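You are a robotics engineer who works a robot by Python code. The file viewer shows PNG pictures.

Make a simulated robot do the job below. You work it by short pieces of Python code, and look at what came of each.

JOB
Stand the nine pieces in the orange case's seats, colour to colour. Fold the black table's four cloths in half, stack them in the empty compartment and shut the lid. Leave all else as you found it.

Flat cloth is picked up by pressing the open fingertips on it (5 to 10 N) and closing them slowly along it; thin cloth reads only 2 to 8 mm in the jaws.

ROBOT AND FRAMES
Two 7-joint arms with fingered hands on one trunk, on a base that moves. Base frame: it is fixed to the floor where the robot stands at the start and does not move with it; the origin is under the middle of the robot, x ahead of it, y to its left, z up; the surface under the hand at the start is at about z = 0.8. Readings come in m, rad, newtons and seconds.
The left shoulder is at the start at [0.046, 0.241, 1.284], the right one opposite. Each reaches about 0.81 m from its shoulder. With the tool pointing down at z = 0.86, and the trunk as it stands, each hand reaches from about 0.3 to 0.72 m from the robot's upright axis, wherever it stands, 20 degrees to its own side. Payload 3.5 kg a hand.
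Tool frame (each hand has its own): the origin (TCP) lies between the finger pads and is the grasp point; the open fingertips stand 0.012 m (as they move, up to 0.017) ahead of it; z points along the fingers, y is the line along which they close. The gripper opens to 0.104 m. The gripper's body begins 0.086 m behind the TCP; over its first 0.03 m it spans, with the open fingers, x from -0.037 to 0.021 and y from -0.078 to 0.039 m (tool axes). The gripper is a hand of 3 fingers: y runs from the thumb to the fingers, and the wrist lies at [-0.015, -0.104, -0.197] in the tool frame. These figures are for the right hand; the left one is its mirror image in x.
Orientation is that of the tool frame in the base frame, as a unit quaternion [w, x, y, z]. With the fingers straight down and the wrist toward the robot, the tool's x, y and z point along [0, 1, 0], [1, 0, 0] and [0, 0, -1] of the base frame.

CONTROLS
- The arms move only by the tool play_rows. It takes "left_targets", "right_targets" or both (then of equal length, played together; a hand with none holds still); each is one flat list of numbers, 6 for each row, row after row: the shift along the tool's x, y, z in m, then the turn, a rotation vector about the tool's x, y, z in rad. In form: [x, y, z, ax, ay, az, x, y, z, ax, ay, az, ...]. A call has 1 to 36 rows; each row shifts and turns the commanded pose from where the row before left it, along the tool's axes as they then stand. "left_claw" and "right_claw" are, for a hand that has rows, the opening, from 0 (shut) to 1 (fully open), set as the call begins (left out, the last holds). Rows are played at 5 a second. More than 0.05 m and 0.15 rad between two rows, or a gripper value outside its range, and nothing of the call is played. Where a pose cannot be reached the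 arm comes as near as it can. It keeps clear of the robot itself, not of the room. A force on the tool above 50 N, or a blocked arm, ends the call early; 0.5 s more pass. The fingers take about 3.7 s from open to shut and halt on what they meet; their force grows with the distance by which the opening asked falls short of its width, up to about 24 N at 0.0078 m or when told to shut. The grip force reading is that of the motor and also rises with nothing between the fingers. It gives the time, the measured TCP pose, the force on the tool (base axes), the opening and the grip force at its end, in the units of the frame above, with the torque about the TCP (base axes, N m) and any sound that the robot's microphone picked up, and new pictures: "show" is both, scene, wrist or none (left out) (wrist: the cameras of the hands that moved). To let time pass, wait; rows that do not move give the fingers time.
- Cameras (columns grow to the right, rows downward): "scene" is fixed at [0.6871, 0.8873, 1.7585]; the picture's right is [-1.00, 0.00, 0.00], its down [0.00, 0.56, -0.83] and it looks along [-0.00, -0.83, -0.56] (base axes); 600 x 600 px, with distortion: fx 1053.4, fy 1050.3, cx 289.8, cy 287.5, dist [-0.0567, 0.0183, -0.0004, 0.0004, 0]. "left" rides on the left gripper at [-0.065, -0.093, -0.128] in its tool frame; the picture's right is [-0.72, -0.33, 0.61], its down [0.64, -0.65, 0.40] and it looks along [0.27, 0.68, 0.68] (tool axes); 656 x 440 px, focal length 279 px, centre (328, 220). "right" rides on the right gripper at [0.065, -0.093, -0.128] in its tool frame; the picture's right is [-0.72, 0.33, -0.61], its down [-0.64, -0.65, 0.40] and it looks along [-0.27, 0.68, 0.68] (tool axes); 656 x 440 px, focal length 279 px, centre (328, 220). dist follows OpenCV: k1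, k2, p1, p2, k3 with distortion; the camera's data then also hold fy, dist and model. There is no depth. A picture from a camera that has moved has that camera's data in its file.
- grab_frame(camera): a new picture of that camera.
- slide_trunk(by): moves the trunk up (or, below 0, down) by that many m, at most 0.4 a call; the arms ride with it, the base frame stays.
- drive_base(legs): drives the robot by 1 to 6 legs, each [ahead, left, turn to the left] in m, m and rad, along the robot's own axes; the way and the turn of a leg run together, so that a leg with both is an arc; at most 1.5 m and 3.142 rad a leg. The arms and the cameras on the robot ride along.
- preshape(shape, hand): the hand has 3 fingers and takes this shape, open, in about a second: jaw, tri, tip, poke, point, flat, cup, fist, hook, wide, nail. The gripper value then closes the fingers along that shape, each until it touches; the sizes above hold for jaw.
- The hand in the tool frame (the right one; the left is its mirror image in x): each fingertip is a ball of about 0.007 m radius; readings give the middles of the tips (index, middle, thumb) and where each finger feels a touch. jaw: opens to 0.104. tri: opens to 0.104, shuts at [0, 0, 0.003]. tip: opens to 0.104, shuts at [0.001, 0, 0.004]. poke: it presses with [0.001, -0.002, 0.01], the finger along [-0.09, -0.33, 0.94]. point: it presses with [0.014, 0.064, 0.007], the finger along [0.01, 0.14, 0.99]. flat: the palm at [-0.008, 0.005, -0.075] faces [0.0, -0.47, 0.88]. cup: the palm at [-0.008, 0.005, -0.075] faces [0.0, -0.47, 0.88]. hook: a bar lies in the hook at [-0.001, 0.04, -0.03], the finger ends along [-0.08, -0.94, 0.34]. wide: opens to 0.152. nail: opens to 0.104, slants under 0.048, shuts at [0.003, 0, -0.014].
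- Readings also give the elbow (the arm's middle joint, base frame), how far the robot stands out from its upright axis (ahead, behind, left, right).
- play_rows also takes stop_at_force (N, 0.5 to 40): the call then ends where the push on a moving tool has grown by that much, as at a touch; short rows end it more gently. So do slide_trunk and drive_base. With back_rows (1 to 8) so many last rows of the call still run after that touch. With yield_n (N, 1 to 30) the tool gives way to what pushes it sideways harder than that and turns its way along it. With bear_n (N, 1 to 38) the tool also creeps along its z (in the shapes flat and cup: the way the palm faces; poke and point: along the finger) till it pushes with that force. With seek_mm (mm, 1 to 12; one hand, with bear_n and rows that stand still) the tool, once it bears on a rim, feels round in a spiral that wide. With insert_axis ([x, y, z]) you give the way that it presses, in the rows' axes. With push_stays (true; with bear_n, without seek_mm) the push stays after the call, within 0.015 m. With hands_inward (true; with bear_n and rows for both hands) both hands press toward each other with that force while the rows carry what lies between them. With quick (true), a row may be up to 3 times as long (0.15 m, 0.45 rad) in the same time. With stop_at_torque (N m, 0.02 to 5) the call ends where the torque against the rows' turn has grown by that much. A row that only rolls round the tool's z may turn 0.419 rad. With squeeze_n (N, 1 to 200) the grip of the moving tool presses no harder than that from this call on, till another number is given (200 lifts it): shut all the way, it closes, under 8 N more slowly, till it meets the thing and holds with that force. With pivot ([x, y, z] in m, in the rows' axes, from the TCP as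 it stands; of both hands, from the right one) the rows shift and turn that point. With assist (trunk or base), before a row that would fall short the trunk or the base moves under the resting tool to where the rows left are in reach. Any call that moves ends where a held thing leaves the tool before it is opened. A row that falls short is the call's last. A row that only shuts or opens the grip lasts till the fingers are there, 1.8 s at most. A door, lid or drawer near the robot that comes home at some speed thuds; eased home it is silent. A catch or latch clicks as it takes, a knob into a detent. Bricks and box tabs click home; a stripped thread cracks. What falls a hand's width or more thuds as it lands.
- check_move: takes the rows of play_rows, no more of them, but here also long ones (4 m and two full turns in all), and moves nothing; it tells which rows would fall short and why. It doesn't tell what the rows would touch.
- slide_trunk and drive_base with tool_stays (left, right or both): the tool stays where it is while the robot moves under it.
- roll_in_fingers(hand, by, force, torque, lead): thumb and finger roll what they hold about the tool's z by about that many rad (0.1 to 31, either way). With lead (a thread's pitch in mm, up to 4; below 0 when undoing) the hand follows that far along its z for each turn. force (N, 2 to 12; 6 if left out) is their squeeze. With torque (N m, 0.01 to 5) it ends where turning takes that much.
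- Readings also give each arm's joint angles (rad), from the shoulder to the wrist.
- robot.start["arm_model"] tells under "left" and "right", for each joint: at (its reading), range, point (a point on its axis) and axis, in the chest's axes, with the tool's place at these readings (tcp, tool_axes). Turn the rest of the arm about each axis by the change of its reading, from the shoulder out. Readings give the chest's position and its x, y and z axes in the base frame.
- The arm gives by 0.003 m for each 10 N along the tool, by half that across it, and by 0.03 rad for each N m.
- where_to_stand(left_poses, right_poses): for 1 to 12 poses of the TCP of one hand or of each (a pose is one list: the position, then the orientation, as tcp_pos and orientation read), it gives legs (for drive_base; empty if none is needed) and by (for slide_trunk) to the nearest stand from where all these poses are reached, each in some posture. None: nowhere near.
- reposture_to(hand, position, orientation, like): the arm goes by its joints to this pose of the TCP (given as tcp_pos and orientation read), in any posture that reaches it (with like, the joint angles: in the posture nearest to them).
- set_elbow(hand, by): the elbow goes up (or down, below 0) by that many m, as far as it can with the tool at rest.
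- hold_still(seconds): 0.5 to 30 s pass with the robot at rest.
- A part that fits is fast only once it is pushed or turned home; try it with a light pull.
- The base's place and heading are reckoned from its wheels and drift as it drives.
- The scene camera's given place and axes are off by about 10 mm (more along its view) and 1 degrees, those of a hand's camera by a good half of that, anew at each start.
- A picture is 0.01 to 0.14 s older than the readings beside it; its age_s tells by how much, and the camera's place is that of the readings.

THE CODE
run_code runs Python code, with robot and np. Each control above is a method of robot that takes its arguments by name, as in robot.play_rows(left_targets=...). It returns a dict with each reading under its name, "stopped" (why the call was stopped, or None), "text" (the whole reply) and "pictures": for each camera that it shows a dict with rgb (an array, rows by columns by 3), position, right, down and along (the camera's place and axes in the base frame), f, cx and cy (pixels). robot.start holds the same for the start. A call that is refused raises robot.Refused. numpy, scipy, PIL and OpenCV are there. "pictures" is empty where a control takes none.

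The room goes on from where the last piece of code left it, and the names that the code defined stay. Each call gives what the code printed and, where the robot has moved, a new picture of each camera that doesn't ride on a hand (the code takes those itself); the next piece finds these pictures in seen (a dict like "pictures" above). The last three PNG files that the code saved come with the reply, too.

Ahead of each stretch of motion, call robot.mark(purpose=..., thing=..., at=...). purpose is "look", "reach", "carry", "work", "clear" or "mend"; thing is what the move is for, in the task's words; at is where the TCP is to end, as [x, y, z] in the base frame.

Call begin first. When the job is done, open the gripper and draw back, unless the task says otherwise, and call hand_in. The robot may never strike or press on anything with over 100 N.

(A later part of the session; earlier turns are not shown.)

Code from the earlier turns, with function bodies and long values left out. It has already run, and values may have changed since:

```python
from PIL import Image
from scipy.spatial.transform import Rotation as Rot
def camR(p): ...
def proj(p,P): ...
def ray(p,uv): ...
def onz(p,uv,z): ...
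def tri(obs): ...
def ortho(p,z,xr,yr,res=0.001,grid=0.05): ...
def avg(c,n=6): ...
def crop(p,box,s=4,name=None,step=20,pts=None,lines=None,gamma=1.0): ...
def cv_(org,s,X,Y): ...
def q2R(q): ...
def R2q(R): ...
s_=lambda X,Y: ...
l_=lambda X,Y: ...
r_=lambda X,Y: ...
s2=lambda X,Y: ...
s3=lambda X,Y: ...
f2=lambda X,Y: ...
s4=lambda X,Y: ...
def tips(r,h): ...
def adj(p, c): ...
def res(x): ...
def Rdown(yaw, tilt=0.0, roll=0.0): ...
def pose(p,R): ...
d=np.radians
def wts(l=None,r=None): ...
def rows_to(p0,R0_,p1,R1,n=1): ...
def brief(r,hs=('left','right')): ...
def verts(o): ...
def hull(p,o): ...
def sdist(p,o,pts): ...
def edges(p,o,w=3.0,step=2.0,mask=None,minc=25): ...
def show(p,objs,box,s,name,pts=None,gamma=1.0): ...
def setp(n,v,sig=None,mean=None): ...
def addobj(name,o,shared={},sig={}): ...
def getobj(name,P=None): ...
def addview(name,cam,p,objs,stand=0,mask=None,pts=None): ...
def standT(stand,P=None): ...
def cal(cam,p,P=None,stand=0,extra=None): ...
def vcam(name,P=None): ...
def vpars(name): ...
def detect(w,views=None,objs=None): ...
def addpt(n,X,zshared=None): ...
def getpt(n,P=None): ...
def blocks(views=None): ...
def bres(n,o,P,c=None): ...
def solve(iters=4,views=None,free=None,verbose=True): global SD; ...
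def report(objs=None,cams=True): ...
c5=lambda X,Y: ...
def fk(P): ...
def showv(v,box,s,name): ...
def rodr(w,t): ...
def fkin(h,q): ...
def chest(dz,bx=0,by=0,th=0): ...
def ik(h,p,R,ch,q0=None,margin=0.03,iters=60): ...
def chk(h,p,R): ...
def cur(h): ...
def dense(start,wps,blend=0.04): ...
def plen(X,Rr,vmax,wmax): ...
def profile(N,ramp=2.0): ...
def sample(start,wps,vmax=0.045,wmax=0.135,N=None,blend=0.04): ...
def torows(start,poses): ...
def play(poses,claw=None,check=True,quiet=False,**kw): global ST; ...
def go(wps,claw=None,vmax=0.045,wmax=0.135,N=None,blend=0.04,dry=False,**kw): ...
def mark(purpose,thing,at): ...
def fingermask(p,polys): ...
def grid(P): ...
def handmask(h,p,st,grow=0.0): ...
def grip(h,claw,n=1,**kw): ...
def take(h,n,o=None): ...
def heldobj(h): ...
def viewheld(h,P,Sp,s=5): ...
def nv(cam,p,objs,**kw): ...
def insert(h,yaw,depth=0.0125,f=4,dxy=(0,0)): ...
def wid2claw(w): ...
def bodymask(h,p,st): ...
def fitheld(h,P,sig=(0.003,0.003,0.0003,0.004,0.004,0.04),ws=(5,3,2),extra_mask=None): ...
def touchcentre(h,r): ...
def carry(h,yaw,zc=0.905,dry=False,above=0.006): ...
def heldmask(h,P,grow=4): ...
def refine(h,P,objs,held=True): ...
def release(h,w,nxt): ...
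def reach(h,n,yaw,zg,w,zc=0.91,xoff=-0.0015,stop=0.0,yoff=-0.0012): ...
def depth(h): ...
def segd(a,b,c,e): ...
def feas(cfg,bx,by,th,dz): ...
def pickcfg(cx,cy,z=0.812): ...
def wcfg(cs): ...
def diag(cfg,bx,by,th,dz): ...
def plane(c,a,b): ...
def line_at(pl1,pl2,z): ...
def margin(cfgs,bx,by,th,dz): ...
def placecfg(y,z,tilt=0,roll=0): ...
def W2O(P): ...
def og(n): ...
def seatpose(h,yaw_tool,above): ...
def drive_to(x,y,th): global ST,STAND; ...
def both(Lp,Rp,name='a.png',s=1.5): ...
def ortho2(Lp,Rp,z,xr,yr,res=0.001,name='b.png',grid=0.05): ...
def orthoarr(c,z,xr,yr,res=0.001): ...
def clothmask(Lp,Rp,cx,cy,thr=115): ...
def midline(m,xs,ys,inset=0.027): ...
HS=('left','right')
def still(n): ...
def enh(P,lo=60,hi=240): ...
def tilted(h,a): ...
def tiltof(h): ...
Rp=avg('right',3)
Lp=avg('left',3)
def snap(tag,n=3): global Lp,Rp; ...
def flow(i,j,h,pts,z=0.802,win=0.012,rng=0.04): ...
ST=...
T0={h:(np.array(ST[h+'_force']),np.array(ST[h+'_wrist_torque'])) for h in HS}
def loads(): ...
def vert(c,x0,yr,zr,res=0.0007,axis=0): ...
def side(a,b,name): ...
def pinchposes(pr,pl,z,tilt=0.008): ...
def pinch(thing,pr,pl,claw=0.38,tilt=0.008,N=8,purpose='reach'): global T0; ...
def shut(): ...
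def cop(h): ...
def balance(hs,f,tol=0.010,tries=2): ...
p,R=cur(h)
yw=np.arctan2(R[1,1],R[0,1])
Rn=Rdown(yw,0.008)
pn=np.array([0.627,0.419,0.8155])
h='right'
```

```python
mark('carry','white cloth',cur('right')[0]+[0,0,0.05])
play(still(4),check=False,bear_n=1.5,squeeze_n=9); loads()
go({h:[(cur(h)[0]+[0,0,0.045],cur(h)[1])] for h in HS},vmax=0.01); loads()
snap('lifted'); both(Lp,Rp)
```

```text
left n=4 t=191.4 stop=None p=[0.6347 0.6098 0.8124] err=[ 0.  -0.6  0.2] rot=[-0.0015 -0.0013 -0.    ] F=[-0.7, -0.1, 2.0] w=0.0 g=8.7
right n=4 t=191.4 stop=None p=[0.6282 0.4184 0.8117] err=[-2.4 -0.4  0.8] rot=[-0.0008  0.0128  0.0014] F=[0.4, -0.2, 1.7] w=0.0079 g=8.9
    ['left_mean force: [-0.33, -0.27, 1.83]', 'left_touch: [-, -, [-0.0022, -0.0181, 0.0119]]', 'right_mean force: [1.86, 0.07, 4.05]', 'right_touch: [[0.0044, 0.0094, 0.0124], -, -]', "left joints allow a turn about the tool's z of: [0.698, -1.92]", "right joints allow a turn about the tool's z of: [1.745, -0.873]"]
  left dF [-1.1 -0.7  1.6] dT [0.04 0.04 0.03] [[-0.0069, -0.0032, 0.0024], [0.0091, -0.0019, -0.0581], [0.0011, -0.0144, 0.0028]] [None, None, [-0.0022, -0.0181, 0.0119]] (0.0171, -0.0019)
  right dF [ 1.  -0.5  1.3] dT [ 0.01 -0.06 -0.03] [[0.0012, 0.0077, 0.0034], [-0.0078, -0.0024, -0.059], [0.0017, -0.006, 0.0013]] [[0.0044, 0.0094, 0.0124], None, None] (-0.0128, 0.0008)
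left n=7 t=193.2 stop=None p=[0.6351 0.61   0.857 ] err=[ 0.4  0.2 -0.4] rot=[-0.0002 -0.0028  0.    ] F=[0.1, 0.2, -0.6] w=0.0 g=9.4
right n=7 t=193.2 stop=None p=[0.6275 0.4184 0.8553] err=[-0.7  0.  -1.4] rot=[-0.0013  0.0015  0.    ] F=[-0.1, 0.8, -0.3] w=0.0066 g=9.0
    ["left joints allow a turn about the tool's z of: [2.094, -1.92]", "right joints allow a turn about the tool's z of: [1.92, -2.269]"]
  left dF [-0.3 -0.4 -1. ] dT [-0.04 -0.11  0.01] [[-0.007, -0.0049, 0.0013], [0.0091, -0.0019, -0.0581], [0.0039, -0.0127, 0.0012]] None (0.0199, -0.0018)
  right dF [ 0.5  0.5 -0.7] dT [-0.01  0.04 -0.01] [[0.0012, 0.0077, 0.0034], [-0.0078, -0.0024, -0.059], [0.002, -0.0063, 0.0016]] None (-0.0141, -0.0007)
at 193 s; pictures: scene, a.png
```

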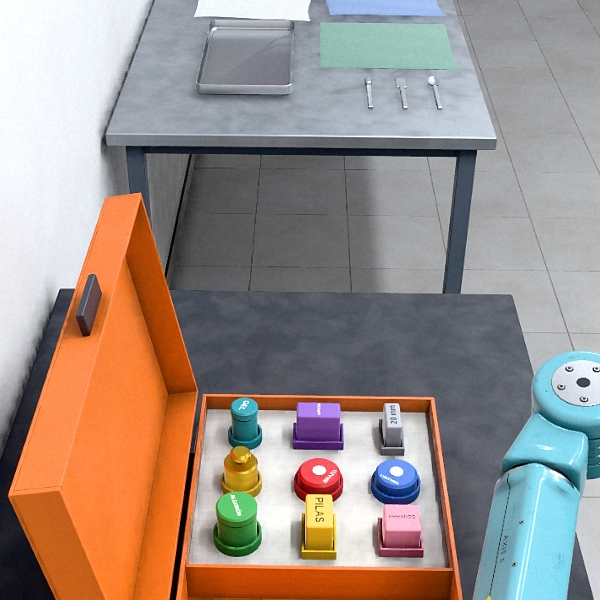

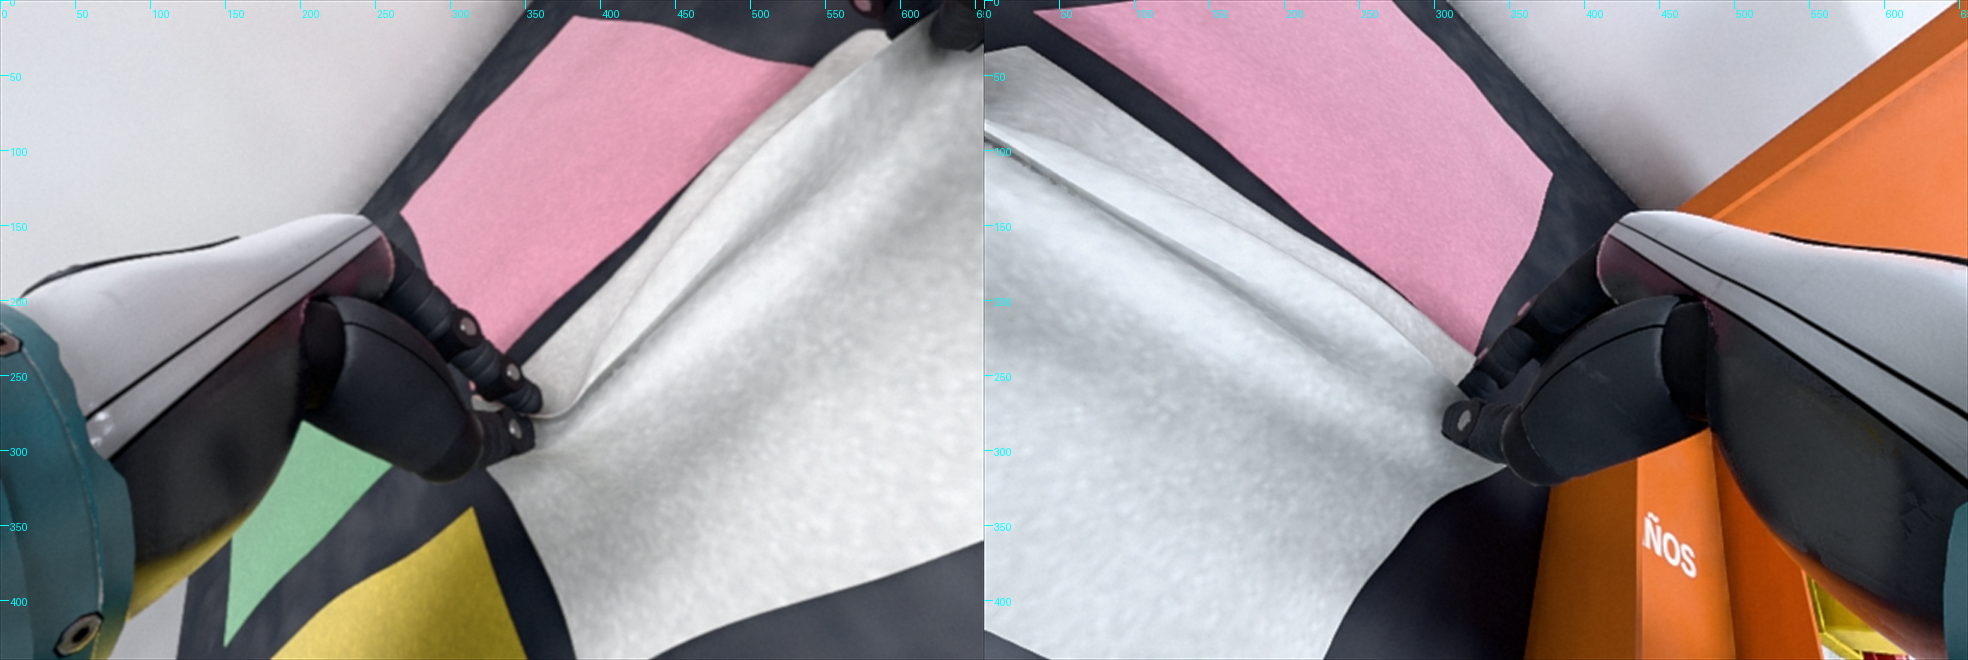

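```python
mid=(cur('left')[0]+cur('right')[0])/2; e=cur('left')[0]-cur('right')[0]; SEP=np.linalg.norm(e[:2]); YAW=np.arctan2(e[1],e[0])-np.pi/2; print(SEP,YAW)
def pair(c,yaw,tilt=0.0,roll=0.0,sep=None):
    sep=sep or SEP; e=np.array([-np.sin(yaw),np.cos(yaw),0]); R=Rdown(yaw,tilt,roll); c=np.array(c,float)
    return {'left':(c+e*sep/2,R),'right':(c-e*sep/2,R)}
def gopair(keys,vmax=0.03,wmax=0.1,claw=None,dry=False,blend=0.04,N=None,**kw):
    # keys: (centre,yaw,tilt,roll[,blend]); both hands move as one rigid pair
    pl,Rl=cur('left'); pr,Rr=cur('right'); c0=(pl+pr)/2; e=pl-pr; y0=np.arctan2(e[1],e[0])-np.pi/2; s0=np.linalg.norm(e[:2])
    Rm=Rot.from_matrix(np.array([Rl,Rr])).mean().as_matrix()
    wps=[(k[0],Rdown(k[1],k[2],k[3]))+tuple(k[4:]) for k in keys]
    S=sample((c0,Rm),wps,vmax,wmax,N,blend); n=len(S); poses={h:[] for h in HS}
    yaw_of=lambda R:np.arctan2(R[1,1],R[0,1])
    for i,(c,R) in enumerate(S):
        f=min(1,(i+1)/min(n,5)); yw=yaw_of(R)+(1-f)*(y0-yaw_of(Rm)); s=s0+(SEP-s0)*f
        ee=np.array([-np.sin(yw),np.cos(yw),0])*s/2+np.array([0,0,(1-f)*e[2]/2])
        for h,sg,Rh in (('left',1,Rl),('right',-1,Rr)):
            poses[h].append((c+sg*ee,R@Rot.from_rotvec((1-f)*Rot.from_matrix(Rm.T@Rh).as_rotvec()).as_matrix()))
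    if dry:
        print(n,robot.check_move(**{h+'_targets':torows(cur(h),ps) for h,ps in poses.items()})['text'].split('left fingertips')[0]); return poses
    return play(poses,claw,**kw)
mark('carry','white cloth',[0.61,0.42,0.975])
gopair([(mid+[-0.02,0,0.12],YAW,0,0)],vmax=0.02,squeeze_n=4.5); loads()
snap('hang',2); both(Lp,Rp)
x0=cur('right')[0][0]; side(vert(cal('left',Lp),x0+0.005,(0.33,0.70),(0.75,1.02)),vert(cal('right',Rp),x0-0.005,(0.33,0.70),(0.75,1.02)),'b.png')
```

```text
0.1917506714460213 -0.039645187052279374
left n=8 t=195.6 stop=None p=[0.6155 0.6107 0.976 ] err=[ 0.4   0.7  -0.15] rot=[-0.0013  0.0043 -0.0028] F=[-0.1, 0.1, -0.3] w=0.0 g=4.6
right n=8 t=195.6 stop=None p=[0.6077 0.4191 0.9762] err=[0.2  0.7  0.05] rot=[ 0.0056 -0.0029  0.0029] F=[-0.2, 0.2, -0.1] w=0.0059 g=4.7
    ["left joints allow a turn about the tool's z of: [2.443, -2.094]", "right joints allow a turn about the tool's z of: [2.269, -2.618]"]
  left dF [-0.5 -0.5 -0.7] dT [ 0.04 -0.12  0.06] [[-0.0037, -0.0011, 0.0029], [0.0088, -0.0017, -0.057], [0.0049, -0.0136, 0.0026]] None (-0.0042, -0.0015)
  right dF [ 0.4 -0.1 -0.5] dT [ 0.02 -0.01  0.  ] [[0.001, 0.0084, 0.0028], [-0.0082, -0.002, -0.0569], [0.0011, -0.0072, 0.0015]] None (0.0027, 0.0057)
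at 196 s; pictures: scene, a.png, b.png
```

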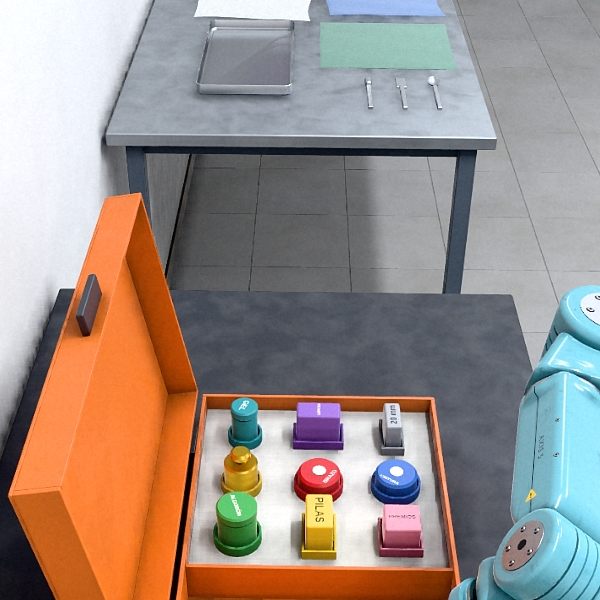

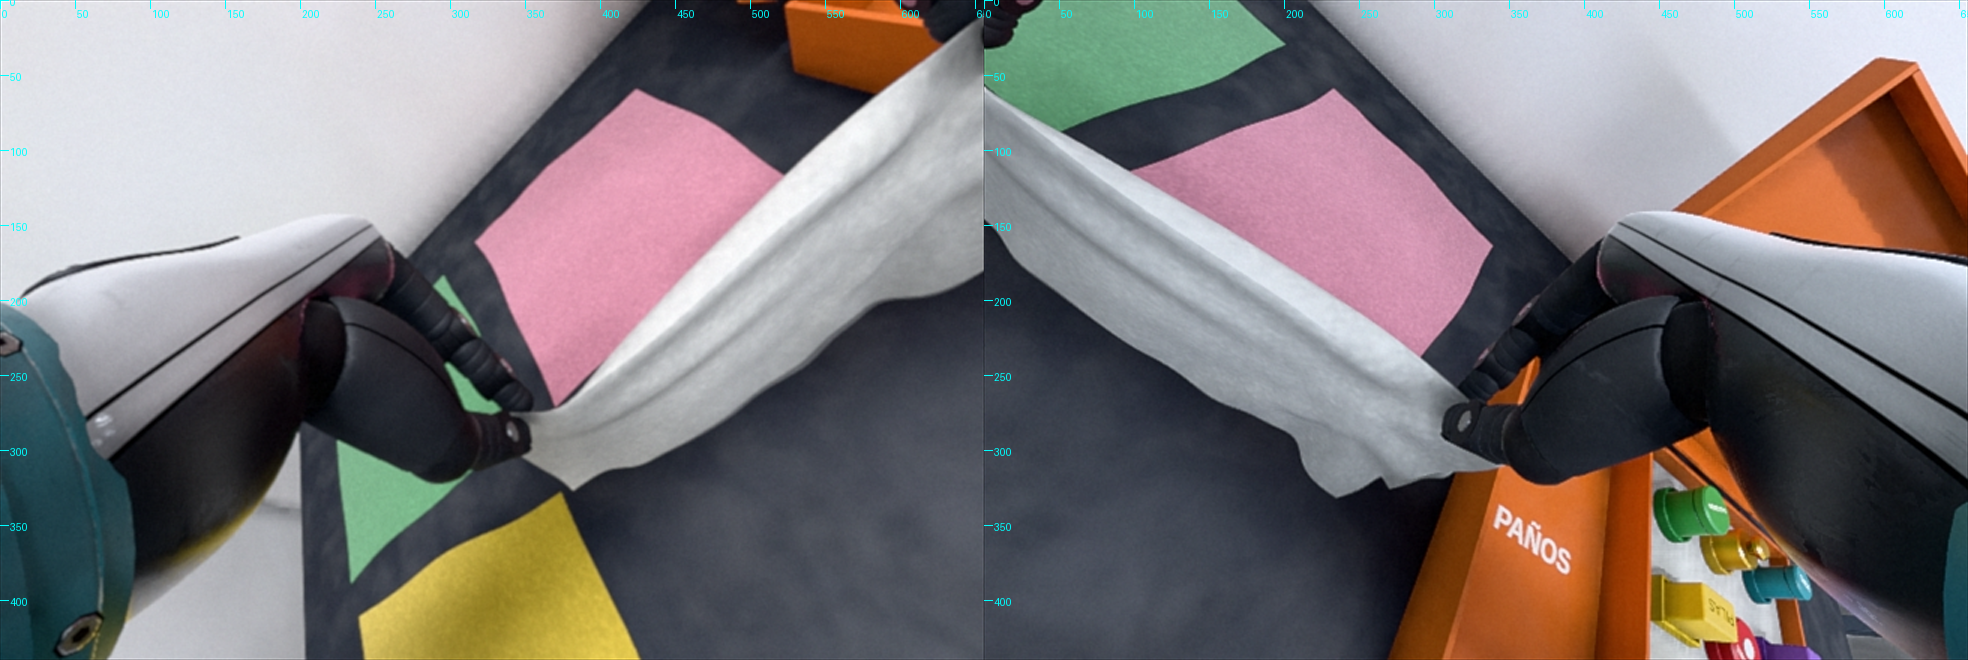

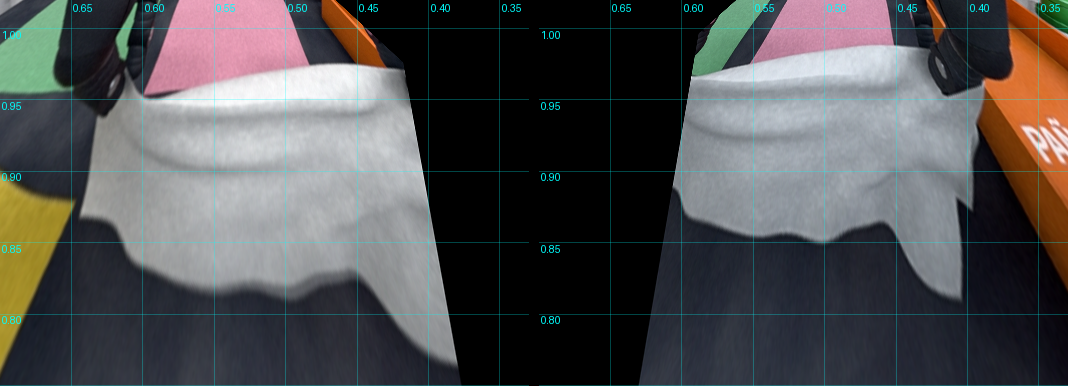

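```python
import inspect
snap('now',3)
both(Lp,Rp)
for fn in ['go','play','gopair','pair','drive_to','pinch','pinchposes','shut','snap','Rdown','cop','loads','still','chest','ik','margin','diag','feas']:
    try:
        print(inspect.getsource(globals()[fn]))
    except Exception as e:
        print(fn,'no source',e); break
```

```text
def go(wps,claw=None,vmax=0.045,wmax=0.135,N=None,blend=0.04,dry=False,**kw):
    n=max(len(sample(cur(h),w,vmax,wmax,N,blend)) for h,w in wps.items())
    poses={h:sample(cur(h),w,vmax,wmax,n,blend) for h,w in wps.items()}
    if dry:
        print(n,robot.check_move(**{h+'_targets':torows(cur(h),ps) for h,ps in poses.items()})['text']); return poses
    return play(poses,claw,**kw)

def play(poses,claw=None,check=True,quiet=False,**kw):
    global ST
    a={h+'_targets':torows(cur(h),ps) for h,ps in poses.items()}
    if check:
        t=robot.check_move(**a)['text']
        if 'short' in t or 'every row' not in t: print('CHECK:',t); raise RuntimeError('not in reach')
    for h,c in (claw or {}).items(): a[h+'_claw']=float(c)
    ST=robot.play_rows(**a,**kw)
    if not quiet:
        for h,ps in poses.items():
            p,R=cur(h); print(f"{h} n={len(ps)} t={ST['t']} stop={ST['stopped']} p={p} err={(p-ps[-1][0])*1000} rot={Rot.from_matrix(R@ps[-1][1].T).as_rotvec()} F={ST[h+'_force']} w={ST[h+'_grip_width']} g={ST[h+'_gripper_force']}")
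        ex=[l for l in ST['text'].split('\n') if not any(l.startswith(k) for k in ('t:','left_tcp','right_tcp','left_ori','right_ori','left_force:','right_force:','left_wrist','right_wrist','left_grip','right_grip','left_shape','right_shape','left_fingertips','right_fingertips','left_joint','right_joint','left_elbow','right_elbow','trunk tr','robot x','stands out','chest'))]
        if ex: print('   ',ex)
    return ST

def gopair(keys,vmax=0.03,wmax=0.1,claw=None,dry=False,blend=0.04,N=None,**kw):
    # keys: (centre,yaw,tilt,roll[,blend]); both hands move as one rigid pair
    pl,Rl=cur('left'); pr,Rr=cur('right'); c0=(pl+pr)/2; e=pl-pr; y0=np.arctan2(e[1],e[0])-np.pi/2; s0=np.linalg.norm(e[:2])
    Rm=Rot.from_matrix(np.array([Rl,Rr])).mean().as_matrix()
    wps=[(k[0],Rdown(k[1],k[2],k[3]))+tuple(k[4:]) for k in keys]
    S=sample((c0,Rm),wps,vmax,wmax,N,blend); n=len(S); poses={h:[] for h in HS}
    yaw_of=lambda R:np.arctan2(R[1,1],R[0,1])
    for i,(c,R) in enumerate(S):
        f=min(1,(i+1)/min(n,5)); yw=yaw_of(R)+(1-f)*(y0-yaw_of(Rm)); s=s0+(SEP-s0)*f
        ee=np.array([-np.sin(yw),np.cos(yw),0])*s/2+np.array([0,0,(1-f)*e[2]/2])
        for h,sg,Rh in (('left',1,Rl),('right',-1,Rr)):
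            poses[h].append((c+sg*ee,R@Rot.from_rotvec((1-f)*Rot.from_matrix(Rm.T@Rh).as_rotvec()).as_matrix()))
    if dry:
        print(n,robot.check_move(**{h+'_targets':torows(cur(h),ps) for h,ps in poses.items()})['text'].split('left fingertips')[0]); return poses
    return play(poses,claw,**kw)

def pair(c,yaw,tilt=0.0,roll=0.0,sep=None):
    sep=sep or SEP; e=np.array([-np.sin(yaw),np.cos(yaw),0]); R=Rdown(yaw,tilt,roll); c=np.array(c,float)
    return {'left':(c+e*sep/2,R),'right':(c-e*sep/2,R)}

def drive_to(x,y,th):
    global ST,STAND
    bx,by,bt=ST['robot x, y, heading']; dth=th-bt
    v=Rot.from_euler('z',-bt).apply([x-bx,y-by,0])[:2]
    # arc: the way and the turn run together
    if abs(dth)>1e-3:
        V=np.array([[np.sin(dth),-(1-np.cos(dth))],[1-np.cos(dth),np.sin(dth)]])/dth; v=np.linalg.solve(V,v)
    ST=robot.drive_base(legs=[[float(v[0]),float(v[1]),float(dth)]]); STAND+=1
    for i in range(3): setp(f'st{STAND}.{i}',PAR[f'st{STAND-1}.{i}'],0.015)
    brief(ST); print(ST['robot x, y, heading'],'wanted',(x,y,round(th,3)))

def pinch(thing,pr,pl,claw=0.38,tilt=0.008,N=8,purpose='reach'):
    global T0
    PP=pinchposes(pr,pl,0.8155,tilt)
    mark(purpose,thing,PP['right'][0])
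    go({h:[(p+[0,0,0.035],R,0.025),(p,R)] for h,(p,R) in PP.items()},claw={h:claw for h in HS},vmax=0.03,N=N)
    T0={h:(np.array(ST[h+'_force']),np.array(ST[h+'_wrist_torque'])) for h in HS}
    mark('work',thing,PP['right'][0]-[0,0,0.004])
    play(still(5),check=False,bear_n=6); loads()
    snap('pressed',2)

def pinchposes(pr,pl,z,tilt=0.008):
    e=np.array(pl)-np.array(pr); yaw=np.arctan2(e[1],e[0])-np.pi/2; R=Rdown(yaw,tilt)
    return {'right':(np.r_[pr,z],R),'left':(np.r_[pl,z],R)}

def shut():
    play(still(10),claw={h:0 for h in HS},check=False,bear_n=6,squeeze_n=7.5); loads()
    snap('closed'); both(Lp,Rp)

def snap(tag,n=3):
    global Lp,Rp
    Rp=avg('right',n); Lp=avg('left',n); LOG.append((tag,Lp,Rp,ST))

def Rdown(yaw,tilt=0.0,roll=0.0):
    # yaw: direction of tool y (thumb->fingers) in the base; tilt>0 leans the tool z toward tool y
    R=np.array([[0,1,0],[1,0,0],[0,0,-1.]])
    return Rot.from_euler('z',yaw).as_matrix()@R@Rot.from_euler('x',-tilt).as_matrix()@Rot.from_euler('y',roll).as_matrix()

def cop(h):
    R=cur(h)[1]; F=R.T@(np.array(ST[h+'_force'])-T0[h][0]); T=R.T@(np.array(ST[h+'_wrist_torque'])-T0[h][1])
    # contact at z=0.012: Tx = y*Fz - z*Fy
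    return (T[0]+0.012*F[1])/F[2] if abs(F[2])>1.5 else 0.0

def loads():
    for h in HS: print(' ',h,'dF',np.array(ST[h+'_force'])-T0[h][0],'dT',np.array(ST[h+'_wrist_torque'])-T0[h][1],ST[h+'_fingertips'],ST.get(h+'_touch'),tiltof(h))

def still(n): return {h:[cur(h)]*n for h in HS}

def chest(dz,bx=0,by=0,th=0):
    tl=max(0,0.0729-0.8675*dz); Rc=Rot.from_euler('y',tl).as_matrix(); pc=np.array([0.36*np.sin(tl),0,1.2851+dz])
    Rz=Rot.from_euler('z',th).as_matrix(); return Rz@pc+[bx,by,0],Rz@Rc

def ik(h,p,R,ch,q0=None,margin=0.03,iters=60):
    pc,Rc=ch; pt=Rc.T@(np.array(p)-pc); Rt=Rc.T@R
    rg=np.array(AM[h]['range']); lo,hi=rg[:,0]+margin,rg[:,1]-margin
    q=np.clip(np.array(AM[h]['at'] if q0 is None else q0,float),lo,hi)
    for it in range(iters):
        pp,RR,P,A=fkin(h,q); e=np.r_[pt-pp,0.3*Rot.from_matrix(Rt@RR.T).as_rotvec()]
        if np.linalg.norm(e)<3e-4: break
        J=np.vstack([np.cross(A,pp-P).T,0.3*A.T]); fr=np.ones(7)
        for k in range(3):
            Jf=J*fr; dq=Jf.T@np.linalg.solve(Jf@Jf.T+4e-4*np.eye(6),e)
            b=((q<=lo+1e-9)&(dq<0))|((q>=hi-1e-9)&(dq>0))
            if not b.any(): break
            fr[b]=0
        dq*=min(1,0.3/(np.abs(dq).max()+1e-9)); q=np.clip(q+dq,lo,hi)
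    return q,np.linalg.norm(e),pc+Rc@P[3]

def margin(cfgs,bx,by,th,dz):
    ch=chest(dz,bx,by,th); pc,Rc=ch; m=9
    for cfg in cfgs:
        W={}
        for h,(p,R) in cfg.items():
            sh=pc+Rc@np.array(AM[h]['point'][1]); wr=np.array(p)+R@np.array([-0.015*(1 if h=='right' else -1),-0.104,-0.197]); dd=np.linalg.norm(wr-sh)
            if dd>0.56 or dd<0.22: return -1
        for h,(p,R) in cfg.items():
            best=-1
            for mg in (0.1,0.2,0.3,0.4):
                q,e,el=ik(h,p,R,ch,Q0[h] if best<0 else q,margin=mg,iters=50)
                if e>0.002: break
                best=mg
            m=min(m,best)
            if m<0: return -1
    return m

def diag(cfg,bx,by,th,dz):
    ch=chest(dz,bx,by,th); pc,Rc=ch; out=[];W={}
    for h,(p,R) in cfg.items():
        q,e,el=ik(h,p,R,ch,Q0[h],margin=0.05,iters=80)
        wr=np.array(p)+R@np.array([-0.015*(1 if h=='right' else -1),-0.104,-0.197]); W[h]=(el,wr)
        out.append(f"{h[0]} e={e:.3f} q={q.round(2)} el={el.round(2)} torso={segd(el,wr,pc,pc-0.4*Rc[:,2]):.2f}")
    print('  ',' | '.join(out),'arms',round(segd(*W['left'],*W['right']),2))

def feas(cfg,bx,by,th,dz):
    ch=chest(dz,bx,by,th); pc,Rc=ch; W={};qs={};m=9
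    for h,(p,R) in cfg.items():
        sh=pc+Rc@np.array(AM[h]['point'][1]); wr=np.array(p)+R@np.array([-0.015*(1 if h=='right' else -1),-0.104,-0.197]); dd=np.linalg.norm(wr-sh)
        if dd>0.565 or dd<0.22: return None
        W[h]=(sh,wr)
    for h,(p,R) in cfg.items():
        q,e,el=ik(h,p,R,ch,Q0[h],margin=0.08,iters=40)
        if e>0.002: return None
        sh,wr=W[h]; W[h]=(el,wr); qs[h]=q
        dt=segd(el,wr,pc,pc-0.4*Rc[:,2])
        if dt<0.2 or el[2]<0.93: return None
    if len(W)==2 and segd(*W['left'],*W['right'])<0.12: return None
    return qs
at 200 s; pictures: a.png
```

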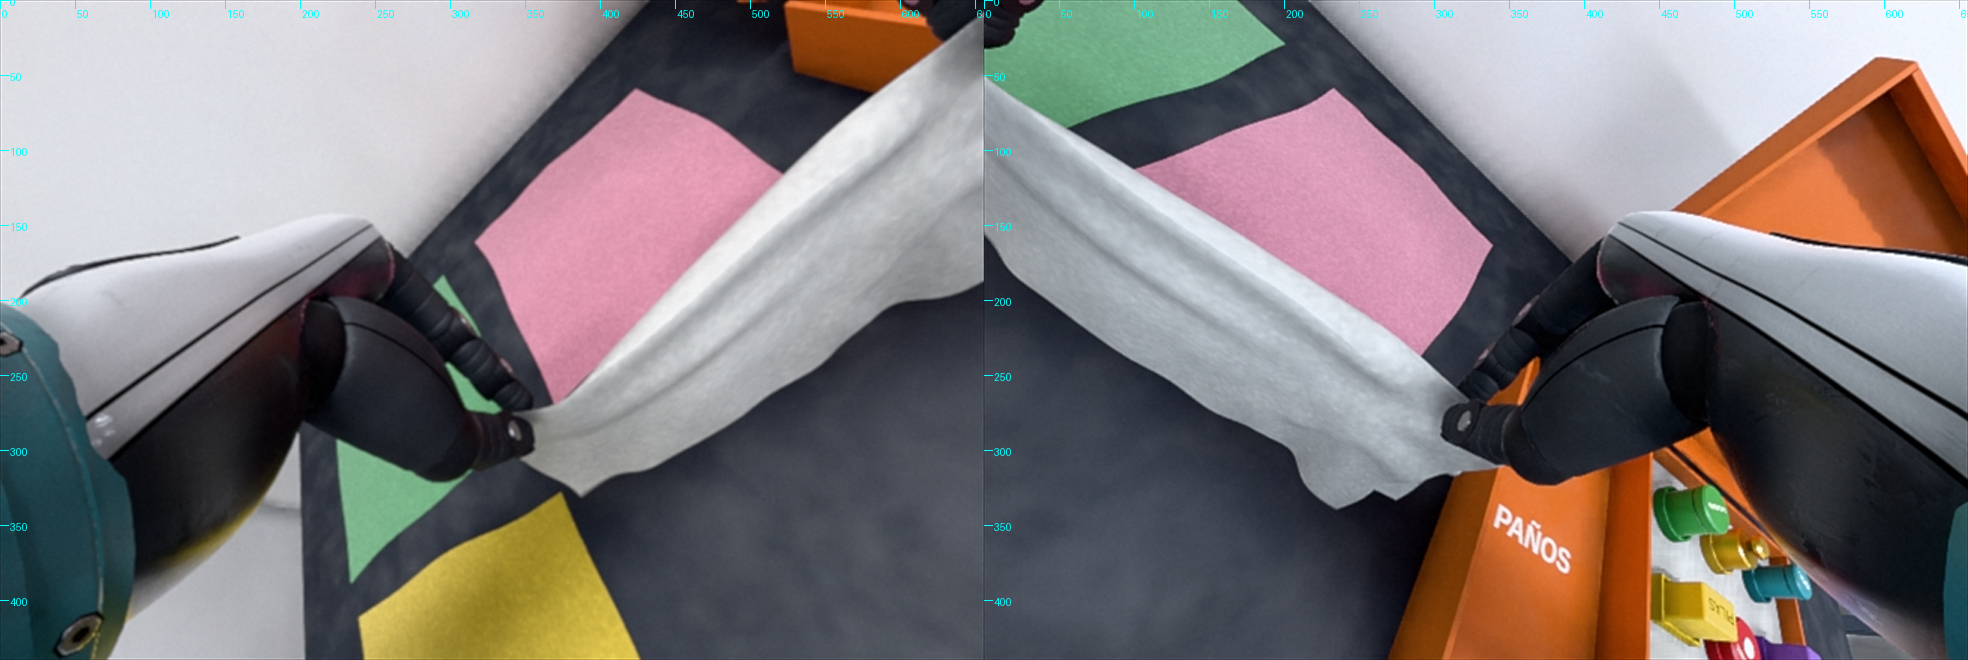

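```python
def rel(c,yaw,B):
    # pose given for stand B, expressed for the stand the base has now
    bx,by,bt=ST['robot x, y, heading']; dth=bt-B[2]
    v=Rot.from_euler('z',dth).apply([c[0]-B[0],c[1]-B[1],0])
    return np.array([bx+v[0],by+v[1],c[2]]),yaw+dth
BL=(0.15,0.52,d(-40))
def laykeys(B,roll=15,zf=0.0,conv=True):
    K=[((0.635,0.20,1.04),-91,0,roll,0.01),((0.657,0.185,0.99+zf),-91,0,roll,0.02),((0.657,0.158,0.945+zf),-91,0,roll,0.01),((0.657,0.265,0.83+zf),-91,0,roll)]
    out=[]
    for k in K:
        c,y=rel(k[0],d(k[1]),B) if conv else (np.array(k[0]),d(k[1]))
        out.append((c,y,d(k[2]),d(k[3]))+k[4:])
    return out
for B in [BL,(0.15,0.52,d(-45)),(0.15,0.56,d(-45)),(0.15,0.5,d(-35))]:
  for roll in (10,15):
    K=laykeys(B,roll); print(B,roll,K[0][:2])
    ps=gopair(K,dry=True)
```

```text
(0.15, 0.52, np.float64(-0.6981317007977318)) 10 (array([0.6241, 0.5876, 1.04  ]), np.float64(-0.8791179185171081))
19 every row is in reach

(0.15, 0.52, np.float64(-0.6981317007977318)) 15 (array([0.6241, 0.5876, 1.04  ]), np.float64(-0.8791179185171081))
20 every row is in reach

(0.15, 0.52, np.float64(-0.7853981633974483)) 10 (array([0.6155, 0.6375, 1.04  ]), np.float64(-0.7918514559173916))
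18 every row is in reach

(0.15, 0.52, np.float64(-0.7853981633974483)) 15 (array([0.6155, 0.6375, 1.04  ]), np.float64(-0.7918514559173916))
19 every row is in reach

(0.15, 0.56, np.float64(-0.7853981633974483)) 10 (array([0.6441, 0.6096, 1.04  ]), np.float64(-0.7918514559173916))
18 every row is in reach

(0.15, 0.56, np.float64(-0.7853981633974483)) 15 (array([0.6441, 0.6096, 1.04  ]), np.float64(-0.7918514559173916))
19 every row is in reach

(0.15, 0.5, np.float64(-0.6108652381980153)) 10 (array([0.6166, 0.5533, 1.04  ]), np.float64(-0.9663843811168246))
20 every row is in reach

(0.15, 0.5, np.float64(-0.6108652381980153)) 15 (array([0.6166, 0.5533, 1.04  ]), np.float64(-0.9663843811168246))
20 every row is in reach
at 204 s; pictures: scene
```

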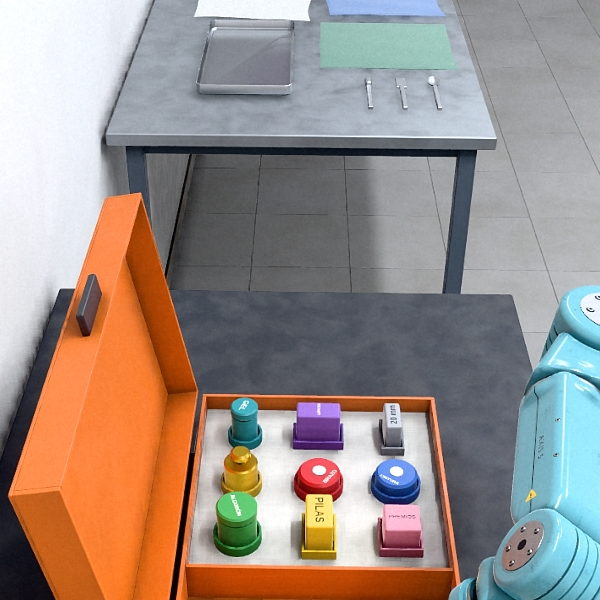

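```python
BL=(0.15,0.52,d(-42))
K=laykeys(BL,13)
mark('carry','white cloth',[0.557,0.2,1.04])
gopair([K[0][:4]],vmax=0.035,wmax=0.1)
print([ST[h+'_fingertips'] for h in HS])
drive_to(*BL)
print([ST[h+'_fingertips'] for h in HS],ST['stopped'])
snap('over',2); both(Lp,Rp)
```

```text
left n=10 t=206.3 stop=None p=[0.6923 0.6708 1.0406] err=[-0.5201 -0.5286  0.6   ] rot=[-0.0023 -0.0014  0.002 ] F=[0.1, 0.4, 0.1] w=0.0 g=5.4
right n=10 t=206.3 stop=None p=[0.5489 0.5443 1.039 ] err=[-0.5966  0.3554 -1.    ] rot=[-0.0086 -0.0015  0.0007] F=[-0.6, -0.2, 0.3] w=0.006 g=5.0
    ["left joints allow a turn about the tool's z of: [0.873, -0.873]", "right joints allow a turn about the tool's z of: [0.873, -4.887]"]
[[[-0.0037, -0.0011, 0.0029], [0.0088, -0.0017, -0.057], [0.0026, -0.0139, 0.0027]], [[0.0009, 0.007, 0.003], [-0.0086, -0.002, -0.0558], [0.0011, -0.0072, 0.0015]]]
t=208.8 stopped=None
 left: p=[0.7311 0.198  1.0407] F=[0.0, 0.3, 0.2] w=0.0 g=5.2 elbow=[0.6711, 0.575, 1.178] q=[1.93, 0.611, -1.487, 1.417, 1.499, -1.112, -0.08]
 right: p=[0.5399 0.2022 1.0392] F=[-0.7, 0.4, 0.2] w=0.006 g=4.6 elbow=[0.278, 0.121, 1.26] q=[2.22, -0.007, -1.719, 1.634, 1.447, -1.78, 2.48]
[0.1518, 0.5197, -0.737] wanted (0.15, 0.52, np.float64(-0.733))
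[[[-0.0037, -0.0011, 0.0029], [0.0088, -0.0017, -0.057], [0.0018, -0.014, 0.0027]], [[0.0009, 0.007, 0.003], [-0.0086, -0.002, -0.0558], [0.0011, -0.0072, 0.0015]]] None
at 209 s; pictures: scene, a.png
```

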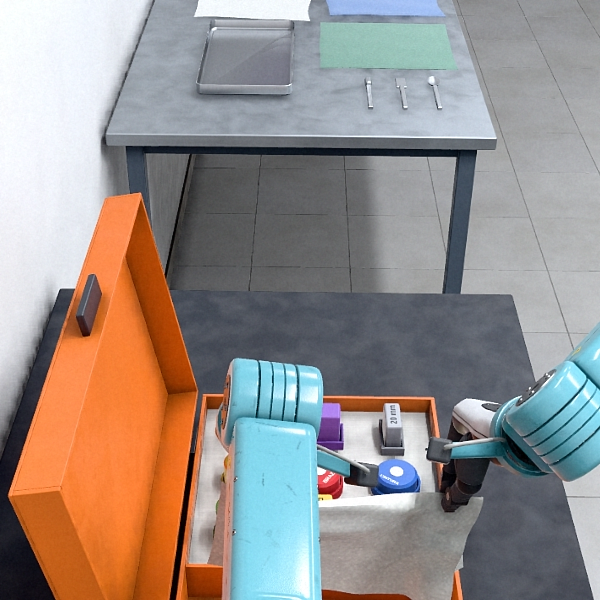

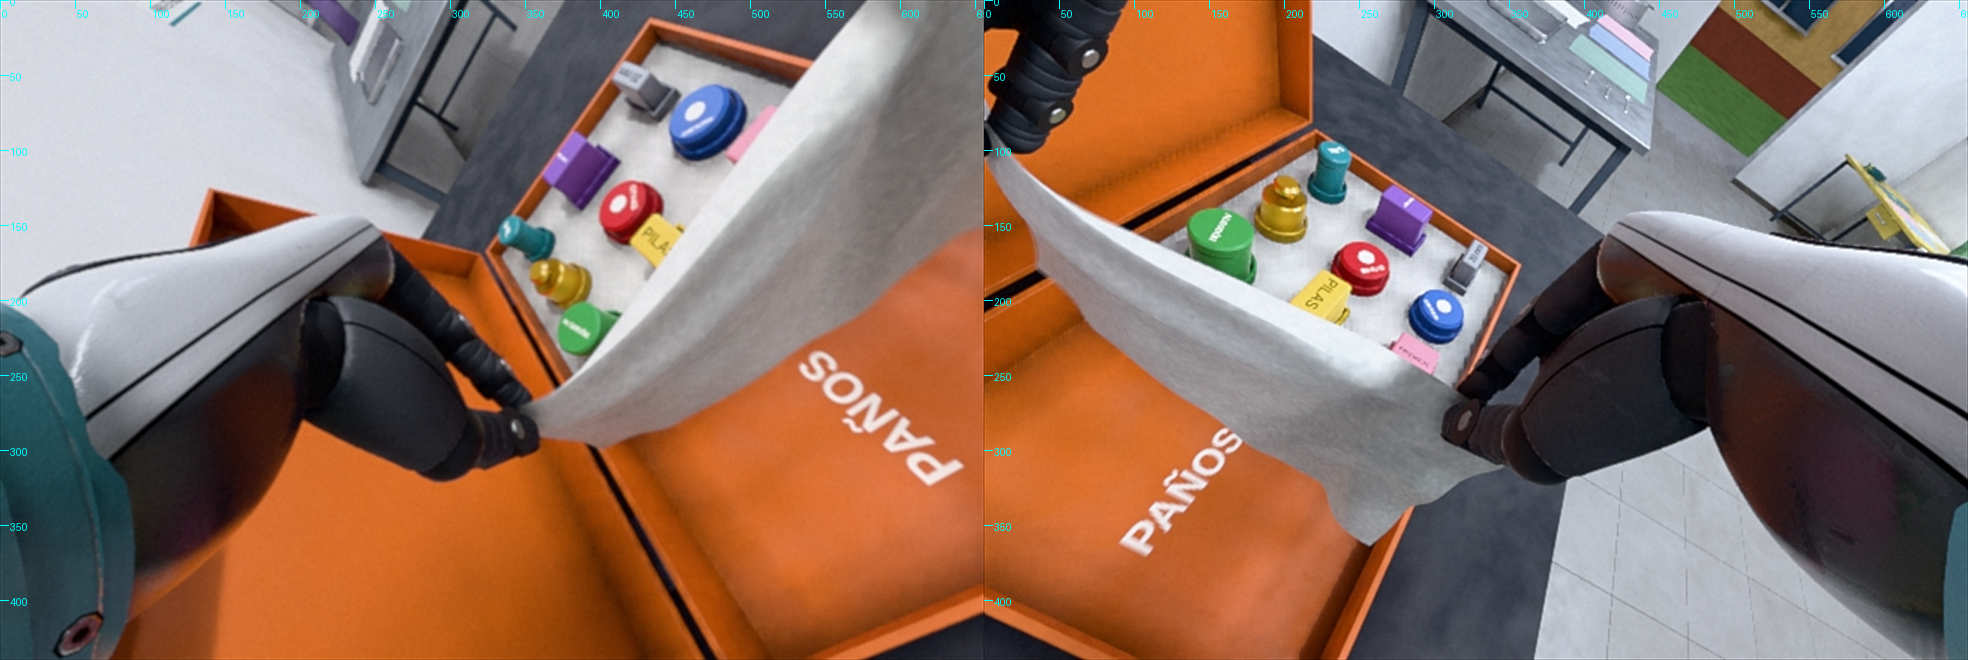

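```python
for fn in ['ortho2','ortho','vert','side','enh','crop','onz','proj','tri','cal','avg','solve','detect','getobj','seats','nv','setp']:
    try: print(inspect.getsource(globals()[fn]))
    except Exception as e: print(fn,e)
ortho2(Lp,Rp,0.858,(0.45,0.87),(-0.2,0.36),res=0.0007)
Sp=avg('scene',3)
```

```text
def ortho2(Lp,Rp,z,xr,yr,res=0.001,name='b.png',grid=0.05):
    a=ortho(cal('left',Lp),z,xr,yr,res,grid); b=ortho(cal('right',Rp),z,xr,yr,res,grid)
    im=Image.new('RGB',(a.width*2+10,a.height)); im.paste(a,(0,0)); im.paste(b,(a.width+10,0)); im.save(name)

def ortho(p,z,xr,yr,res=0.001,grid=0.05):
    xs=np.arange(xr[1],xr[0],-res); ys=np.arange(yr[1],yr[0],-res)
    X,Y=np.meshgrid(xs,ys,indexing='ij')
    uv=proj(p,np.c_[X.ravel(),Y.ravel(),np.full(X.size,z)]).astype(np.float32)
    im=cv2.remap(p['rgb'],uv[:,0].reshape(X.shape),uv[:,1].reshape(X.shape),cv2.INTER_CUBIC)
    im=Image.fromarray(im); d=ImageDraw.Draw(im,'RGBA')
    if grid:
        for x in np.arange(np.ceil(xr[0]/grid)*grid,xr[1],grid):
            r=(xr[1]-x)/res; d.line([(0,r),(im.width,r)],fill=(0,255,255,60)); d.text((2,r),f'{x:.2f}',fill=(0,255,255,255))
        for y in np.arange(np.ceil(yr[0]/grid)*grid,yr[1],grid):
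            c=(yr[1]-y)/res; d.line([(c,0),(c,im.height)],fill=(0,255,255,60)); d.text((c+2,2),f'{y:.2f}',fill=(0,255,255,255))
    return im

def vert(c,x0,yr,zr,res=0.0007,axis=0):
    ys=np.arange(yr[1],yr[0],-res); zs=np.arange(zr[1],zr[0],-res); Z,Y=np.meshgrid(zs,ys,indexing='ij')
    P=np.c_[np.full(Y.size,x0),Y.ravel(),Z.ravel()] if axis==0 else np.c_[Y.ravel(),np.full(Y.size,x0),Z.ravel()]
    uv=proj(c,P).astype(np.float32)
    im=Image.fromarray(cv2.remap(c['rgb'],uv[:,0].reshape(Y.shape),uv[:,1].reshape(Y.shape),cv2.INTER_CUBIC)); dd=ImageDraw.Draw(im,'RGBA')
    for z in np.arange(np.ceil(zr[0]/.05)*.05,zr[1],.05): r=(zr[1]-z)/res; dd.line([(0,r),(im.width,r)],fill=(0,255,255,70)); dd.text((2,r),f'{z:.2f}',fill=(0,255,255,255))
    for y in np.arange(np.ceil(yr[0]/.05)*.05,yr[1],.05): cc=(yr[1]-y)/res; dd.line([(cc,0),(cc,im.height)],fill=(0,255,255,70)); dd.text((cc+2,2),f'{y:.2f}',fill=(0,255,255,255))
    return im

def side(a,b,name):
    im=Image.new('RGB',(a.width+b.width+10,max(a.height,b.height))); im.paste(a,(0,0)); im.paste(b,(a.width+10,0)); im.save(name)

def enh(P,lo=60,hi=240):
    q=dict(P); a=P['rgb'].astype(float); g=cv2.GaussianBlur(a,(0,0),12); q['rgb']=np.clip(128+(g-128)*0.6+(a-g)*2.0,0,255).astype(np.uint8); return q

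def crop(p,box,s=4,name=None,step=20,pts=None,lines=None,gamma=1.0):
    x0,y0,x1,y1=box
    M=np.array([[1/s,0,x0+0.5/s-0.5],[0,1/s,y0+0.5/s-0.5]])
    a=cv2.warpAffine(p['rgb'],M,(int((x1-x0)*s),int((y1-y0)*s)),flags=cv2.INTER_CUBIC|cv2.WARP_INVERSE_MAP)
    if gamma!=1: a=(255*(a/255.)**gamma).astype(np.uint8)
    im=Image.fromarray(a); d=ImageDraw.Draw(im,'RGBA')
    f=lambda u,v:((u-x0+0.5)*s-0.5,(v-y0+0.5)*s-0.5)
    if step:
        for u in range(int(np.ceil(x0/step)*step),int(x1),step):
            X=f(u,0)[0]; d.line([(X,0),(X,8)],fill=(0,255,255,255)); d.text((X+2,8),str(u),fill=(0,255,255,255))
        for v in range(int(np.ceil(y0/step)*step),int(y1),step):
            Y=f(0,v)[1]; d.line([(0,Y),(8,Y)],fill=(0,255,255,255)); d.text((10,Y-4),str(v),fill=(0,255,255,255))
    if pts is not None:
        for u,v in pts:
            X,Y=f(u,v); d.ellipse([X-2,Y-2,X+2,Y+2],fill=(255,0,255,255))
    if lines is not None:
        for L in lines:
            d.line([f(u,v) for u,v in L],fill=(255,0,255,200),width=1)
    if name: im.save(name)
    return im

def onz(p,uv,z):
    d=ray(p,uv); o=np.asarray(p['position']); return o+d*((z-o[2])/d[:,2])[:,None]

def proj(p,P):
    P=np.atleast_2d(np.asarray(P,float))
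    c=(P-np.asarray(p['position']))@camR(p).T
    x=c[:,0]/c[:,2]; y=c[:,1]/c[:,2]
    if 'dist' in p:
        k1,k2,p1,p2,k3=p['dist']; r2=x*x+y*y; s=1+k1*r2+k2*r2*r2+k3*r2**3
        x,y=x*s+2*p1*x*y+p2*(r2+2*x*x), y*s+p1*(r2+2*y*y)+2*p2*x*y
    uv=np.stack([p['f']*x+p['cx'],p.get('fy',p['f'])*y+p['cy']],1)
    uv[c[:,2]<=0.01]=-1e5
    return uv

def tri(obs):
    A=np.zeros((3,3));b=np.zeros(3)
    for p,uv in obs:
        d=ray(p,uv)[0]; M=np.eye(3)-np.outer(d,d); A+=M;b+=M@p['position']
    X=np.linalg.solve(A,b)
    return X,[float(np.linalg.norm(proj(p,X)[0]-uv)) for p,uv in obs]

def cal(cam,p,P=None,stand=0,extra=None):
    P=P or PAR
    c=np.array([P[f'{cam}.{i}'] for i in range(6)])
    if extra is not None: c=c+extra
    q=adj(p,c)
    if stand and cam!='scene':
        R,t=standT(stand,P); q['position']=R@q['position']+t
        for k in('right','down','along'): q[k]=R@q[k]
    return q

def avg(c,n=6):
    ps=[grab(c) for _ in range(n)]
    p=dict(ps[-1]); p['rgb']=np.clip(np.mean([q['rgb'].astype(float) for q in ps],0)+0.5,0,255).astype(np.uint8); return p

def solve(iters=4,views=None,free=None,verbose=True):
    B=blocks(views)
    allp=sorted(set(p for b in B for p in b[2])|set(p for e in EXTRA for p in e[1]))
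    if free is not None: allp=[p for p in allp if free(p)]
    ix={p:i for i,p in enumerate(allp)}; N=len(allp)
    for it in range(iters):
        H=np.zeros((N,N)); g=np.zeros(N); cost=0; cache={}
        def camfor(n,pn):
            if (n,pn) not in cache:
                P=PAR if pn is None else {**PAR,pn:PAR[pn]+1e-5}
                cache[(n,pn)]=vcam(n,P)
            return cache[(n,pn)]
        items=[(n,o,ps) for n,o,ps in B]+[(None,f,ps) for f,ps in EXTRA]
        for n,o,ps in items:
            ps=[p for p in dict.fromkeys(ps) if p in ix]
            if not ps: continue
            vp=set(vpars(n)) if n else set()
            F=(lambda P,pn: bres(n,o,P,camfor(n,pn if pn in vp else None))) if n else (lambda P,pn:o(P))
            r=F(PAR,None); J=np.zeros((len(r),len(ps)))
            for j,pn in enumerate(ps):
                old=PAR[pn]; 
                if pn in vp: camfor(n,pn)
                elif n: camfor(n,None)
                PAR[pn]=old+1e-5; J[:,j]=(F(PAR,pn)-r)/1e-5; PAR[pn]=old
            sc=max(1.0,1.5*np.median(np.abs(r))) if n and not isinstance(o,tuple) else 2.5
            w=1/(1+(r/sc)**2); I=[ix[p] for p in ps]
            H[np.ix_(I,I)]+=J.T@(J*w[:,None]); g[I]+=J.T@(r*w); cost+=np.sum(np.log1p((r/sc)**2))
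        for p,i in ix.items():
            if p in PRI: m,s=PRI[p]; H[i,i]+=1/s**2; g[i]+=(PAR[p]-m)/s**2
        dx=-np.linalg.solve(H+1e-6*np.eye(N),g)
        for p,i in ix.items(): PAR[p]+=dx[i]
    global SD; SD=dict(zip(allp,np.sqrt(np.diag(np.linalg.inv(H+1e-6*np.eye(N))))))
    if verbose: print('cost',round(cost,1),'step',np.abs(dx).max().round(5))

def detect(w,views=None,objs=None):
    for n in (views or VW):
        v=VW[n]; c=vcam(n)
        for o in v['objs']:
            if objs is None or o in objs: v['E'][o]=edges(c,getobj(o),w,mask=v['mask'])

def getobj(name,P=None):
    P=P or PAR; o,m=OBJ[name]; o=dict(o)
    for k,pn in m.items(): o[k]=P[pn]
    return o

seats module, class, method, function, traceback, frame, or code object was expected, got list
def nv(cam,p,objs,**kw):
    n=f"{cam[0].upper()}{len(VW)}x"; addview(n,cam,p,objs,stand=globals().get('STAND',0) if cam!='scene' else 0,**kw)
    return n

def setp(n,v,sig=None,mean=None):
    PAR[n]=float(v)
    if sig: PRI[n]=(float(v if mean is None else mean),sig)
at 213 s; pictures: b.png
```

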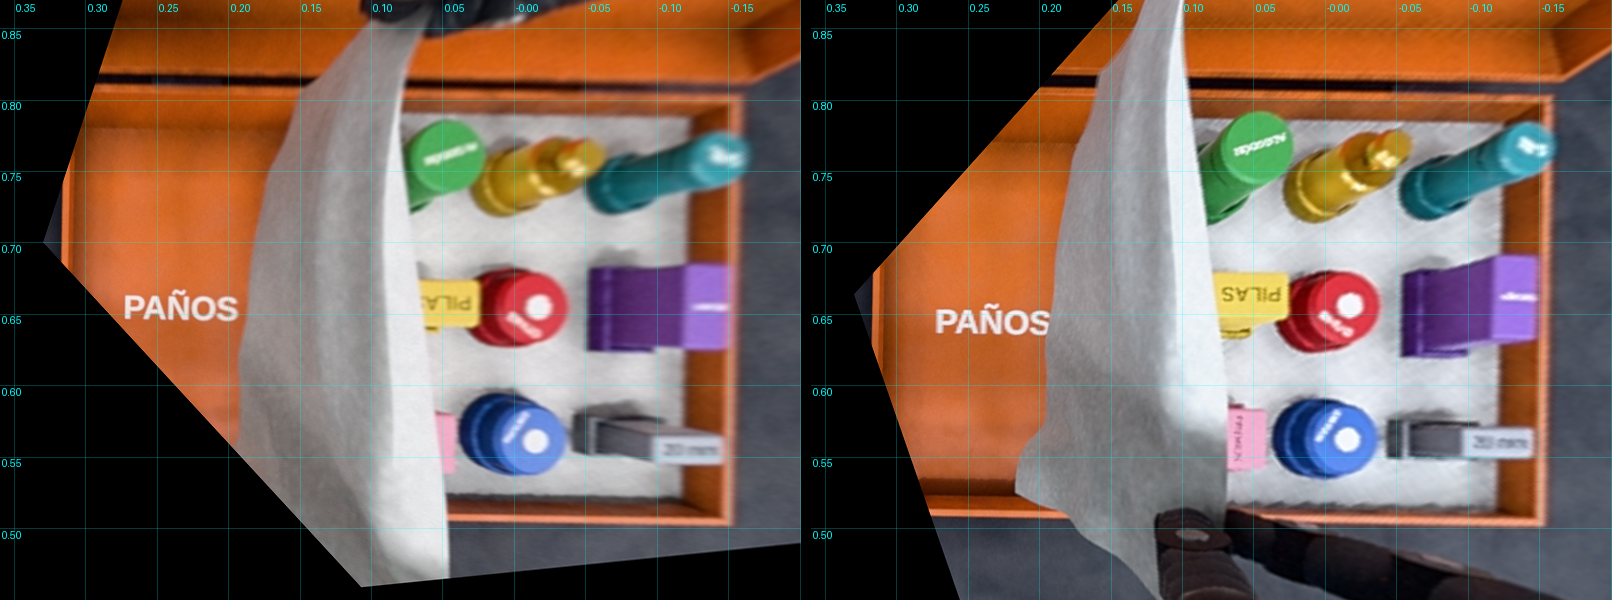

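```python
a=vert(cal('scene',enh(Sp)),0.196,(0.46,0.82),(0.84,1.08),res=0.0006,axis=1)
b=vert(cal('right',enh(Rp)),0.203,(0.46,0.82),(0.84,1.08),res=0.0006,axis=1)
c=vert(cal('left',enh(Lp)),0.203,(0.46,0.82),(0.84,1.08),res=0.0006,axis=1)
im=Image.new('RGB',(a.width*3+20,a.height)); 
for i,k in enumerate((a,b,c)): im.paste(k,(i*(a.width+10),0))
im.save('b.png')
crop(enh(Sp),(180,440,520,600),s=4,name='c.png')
```

```text
at 213 s; pictures: b.png, c.png
```

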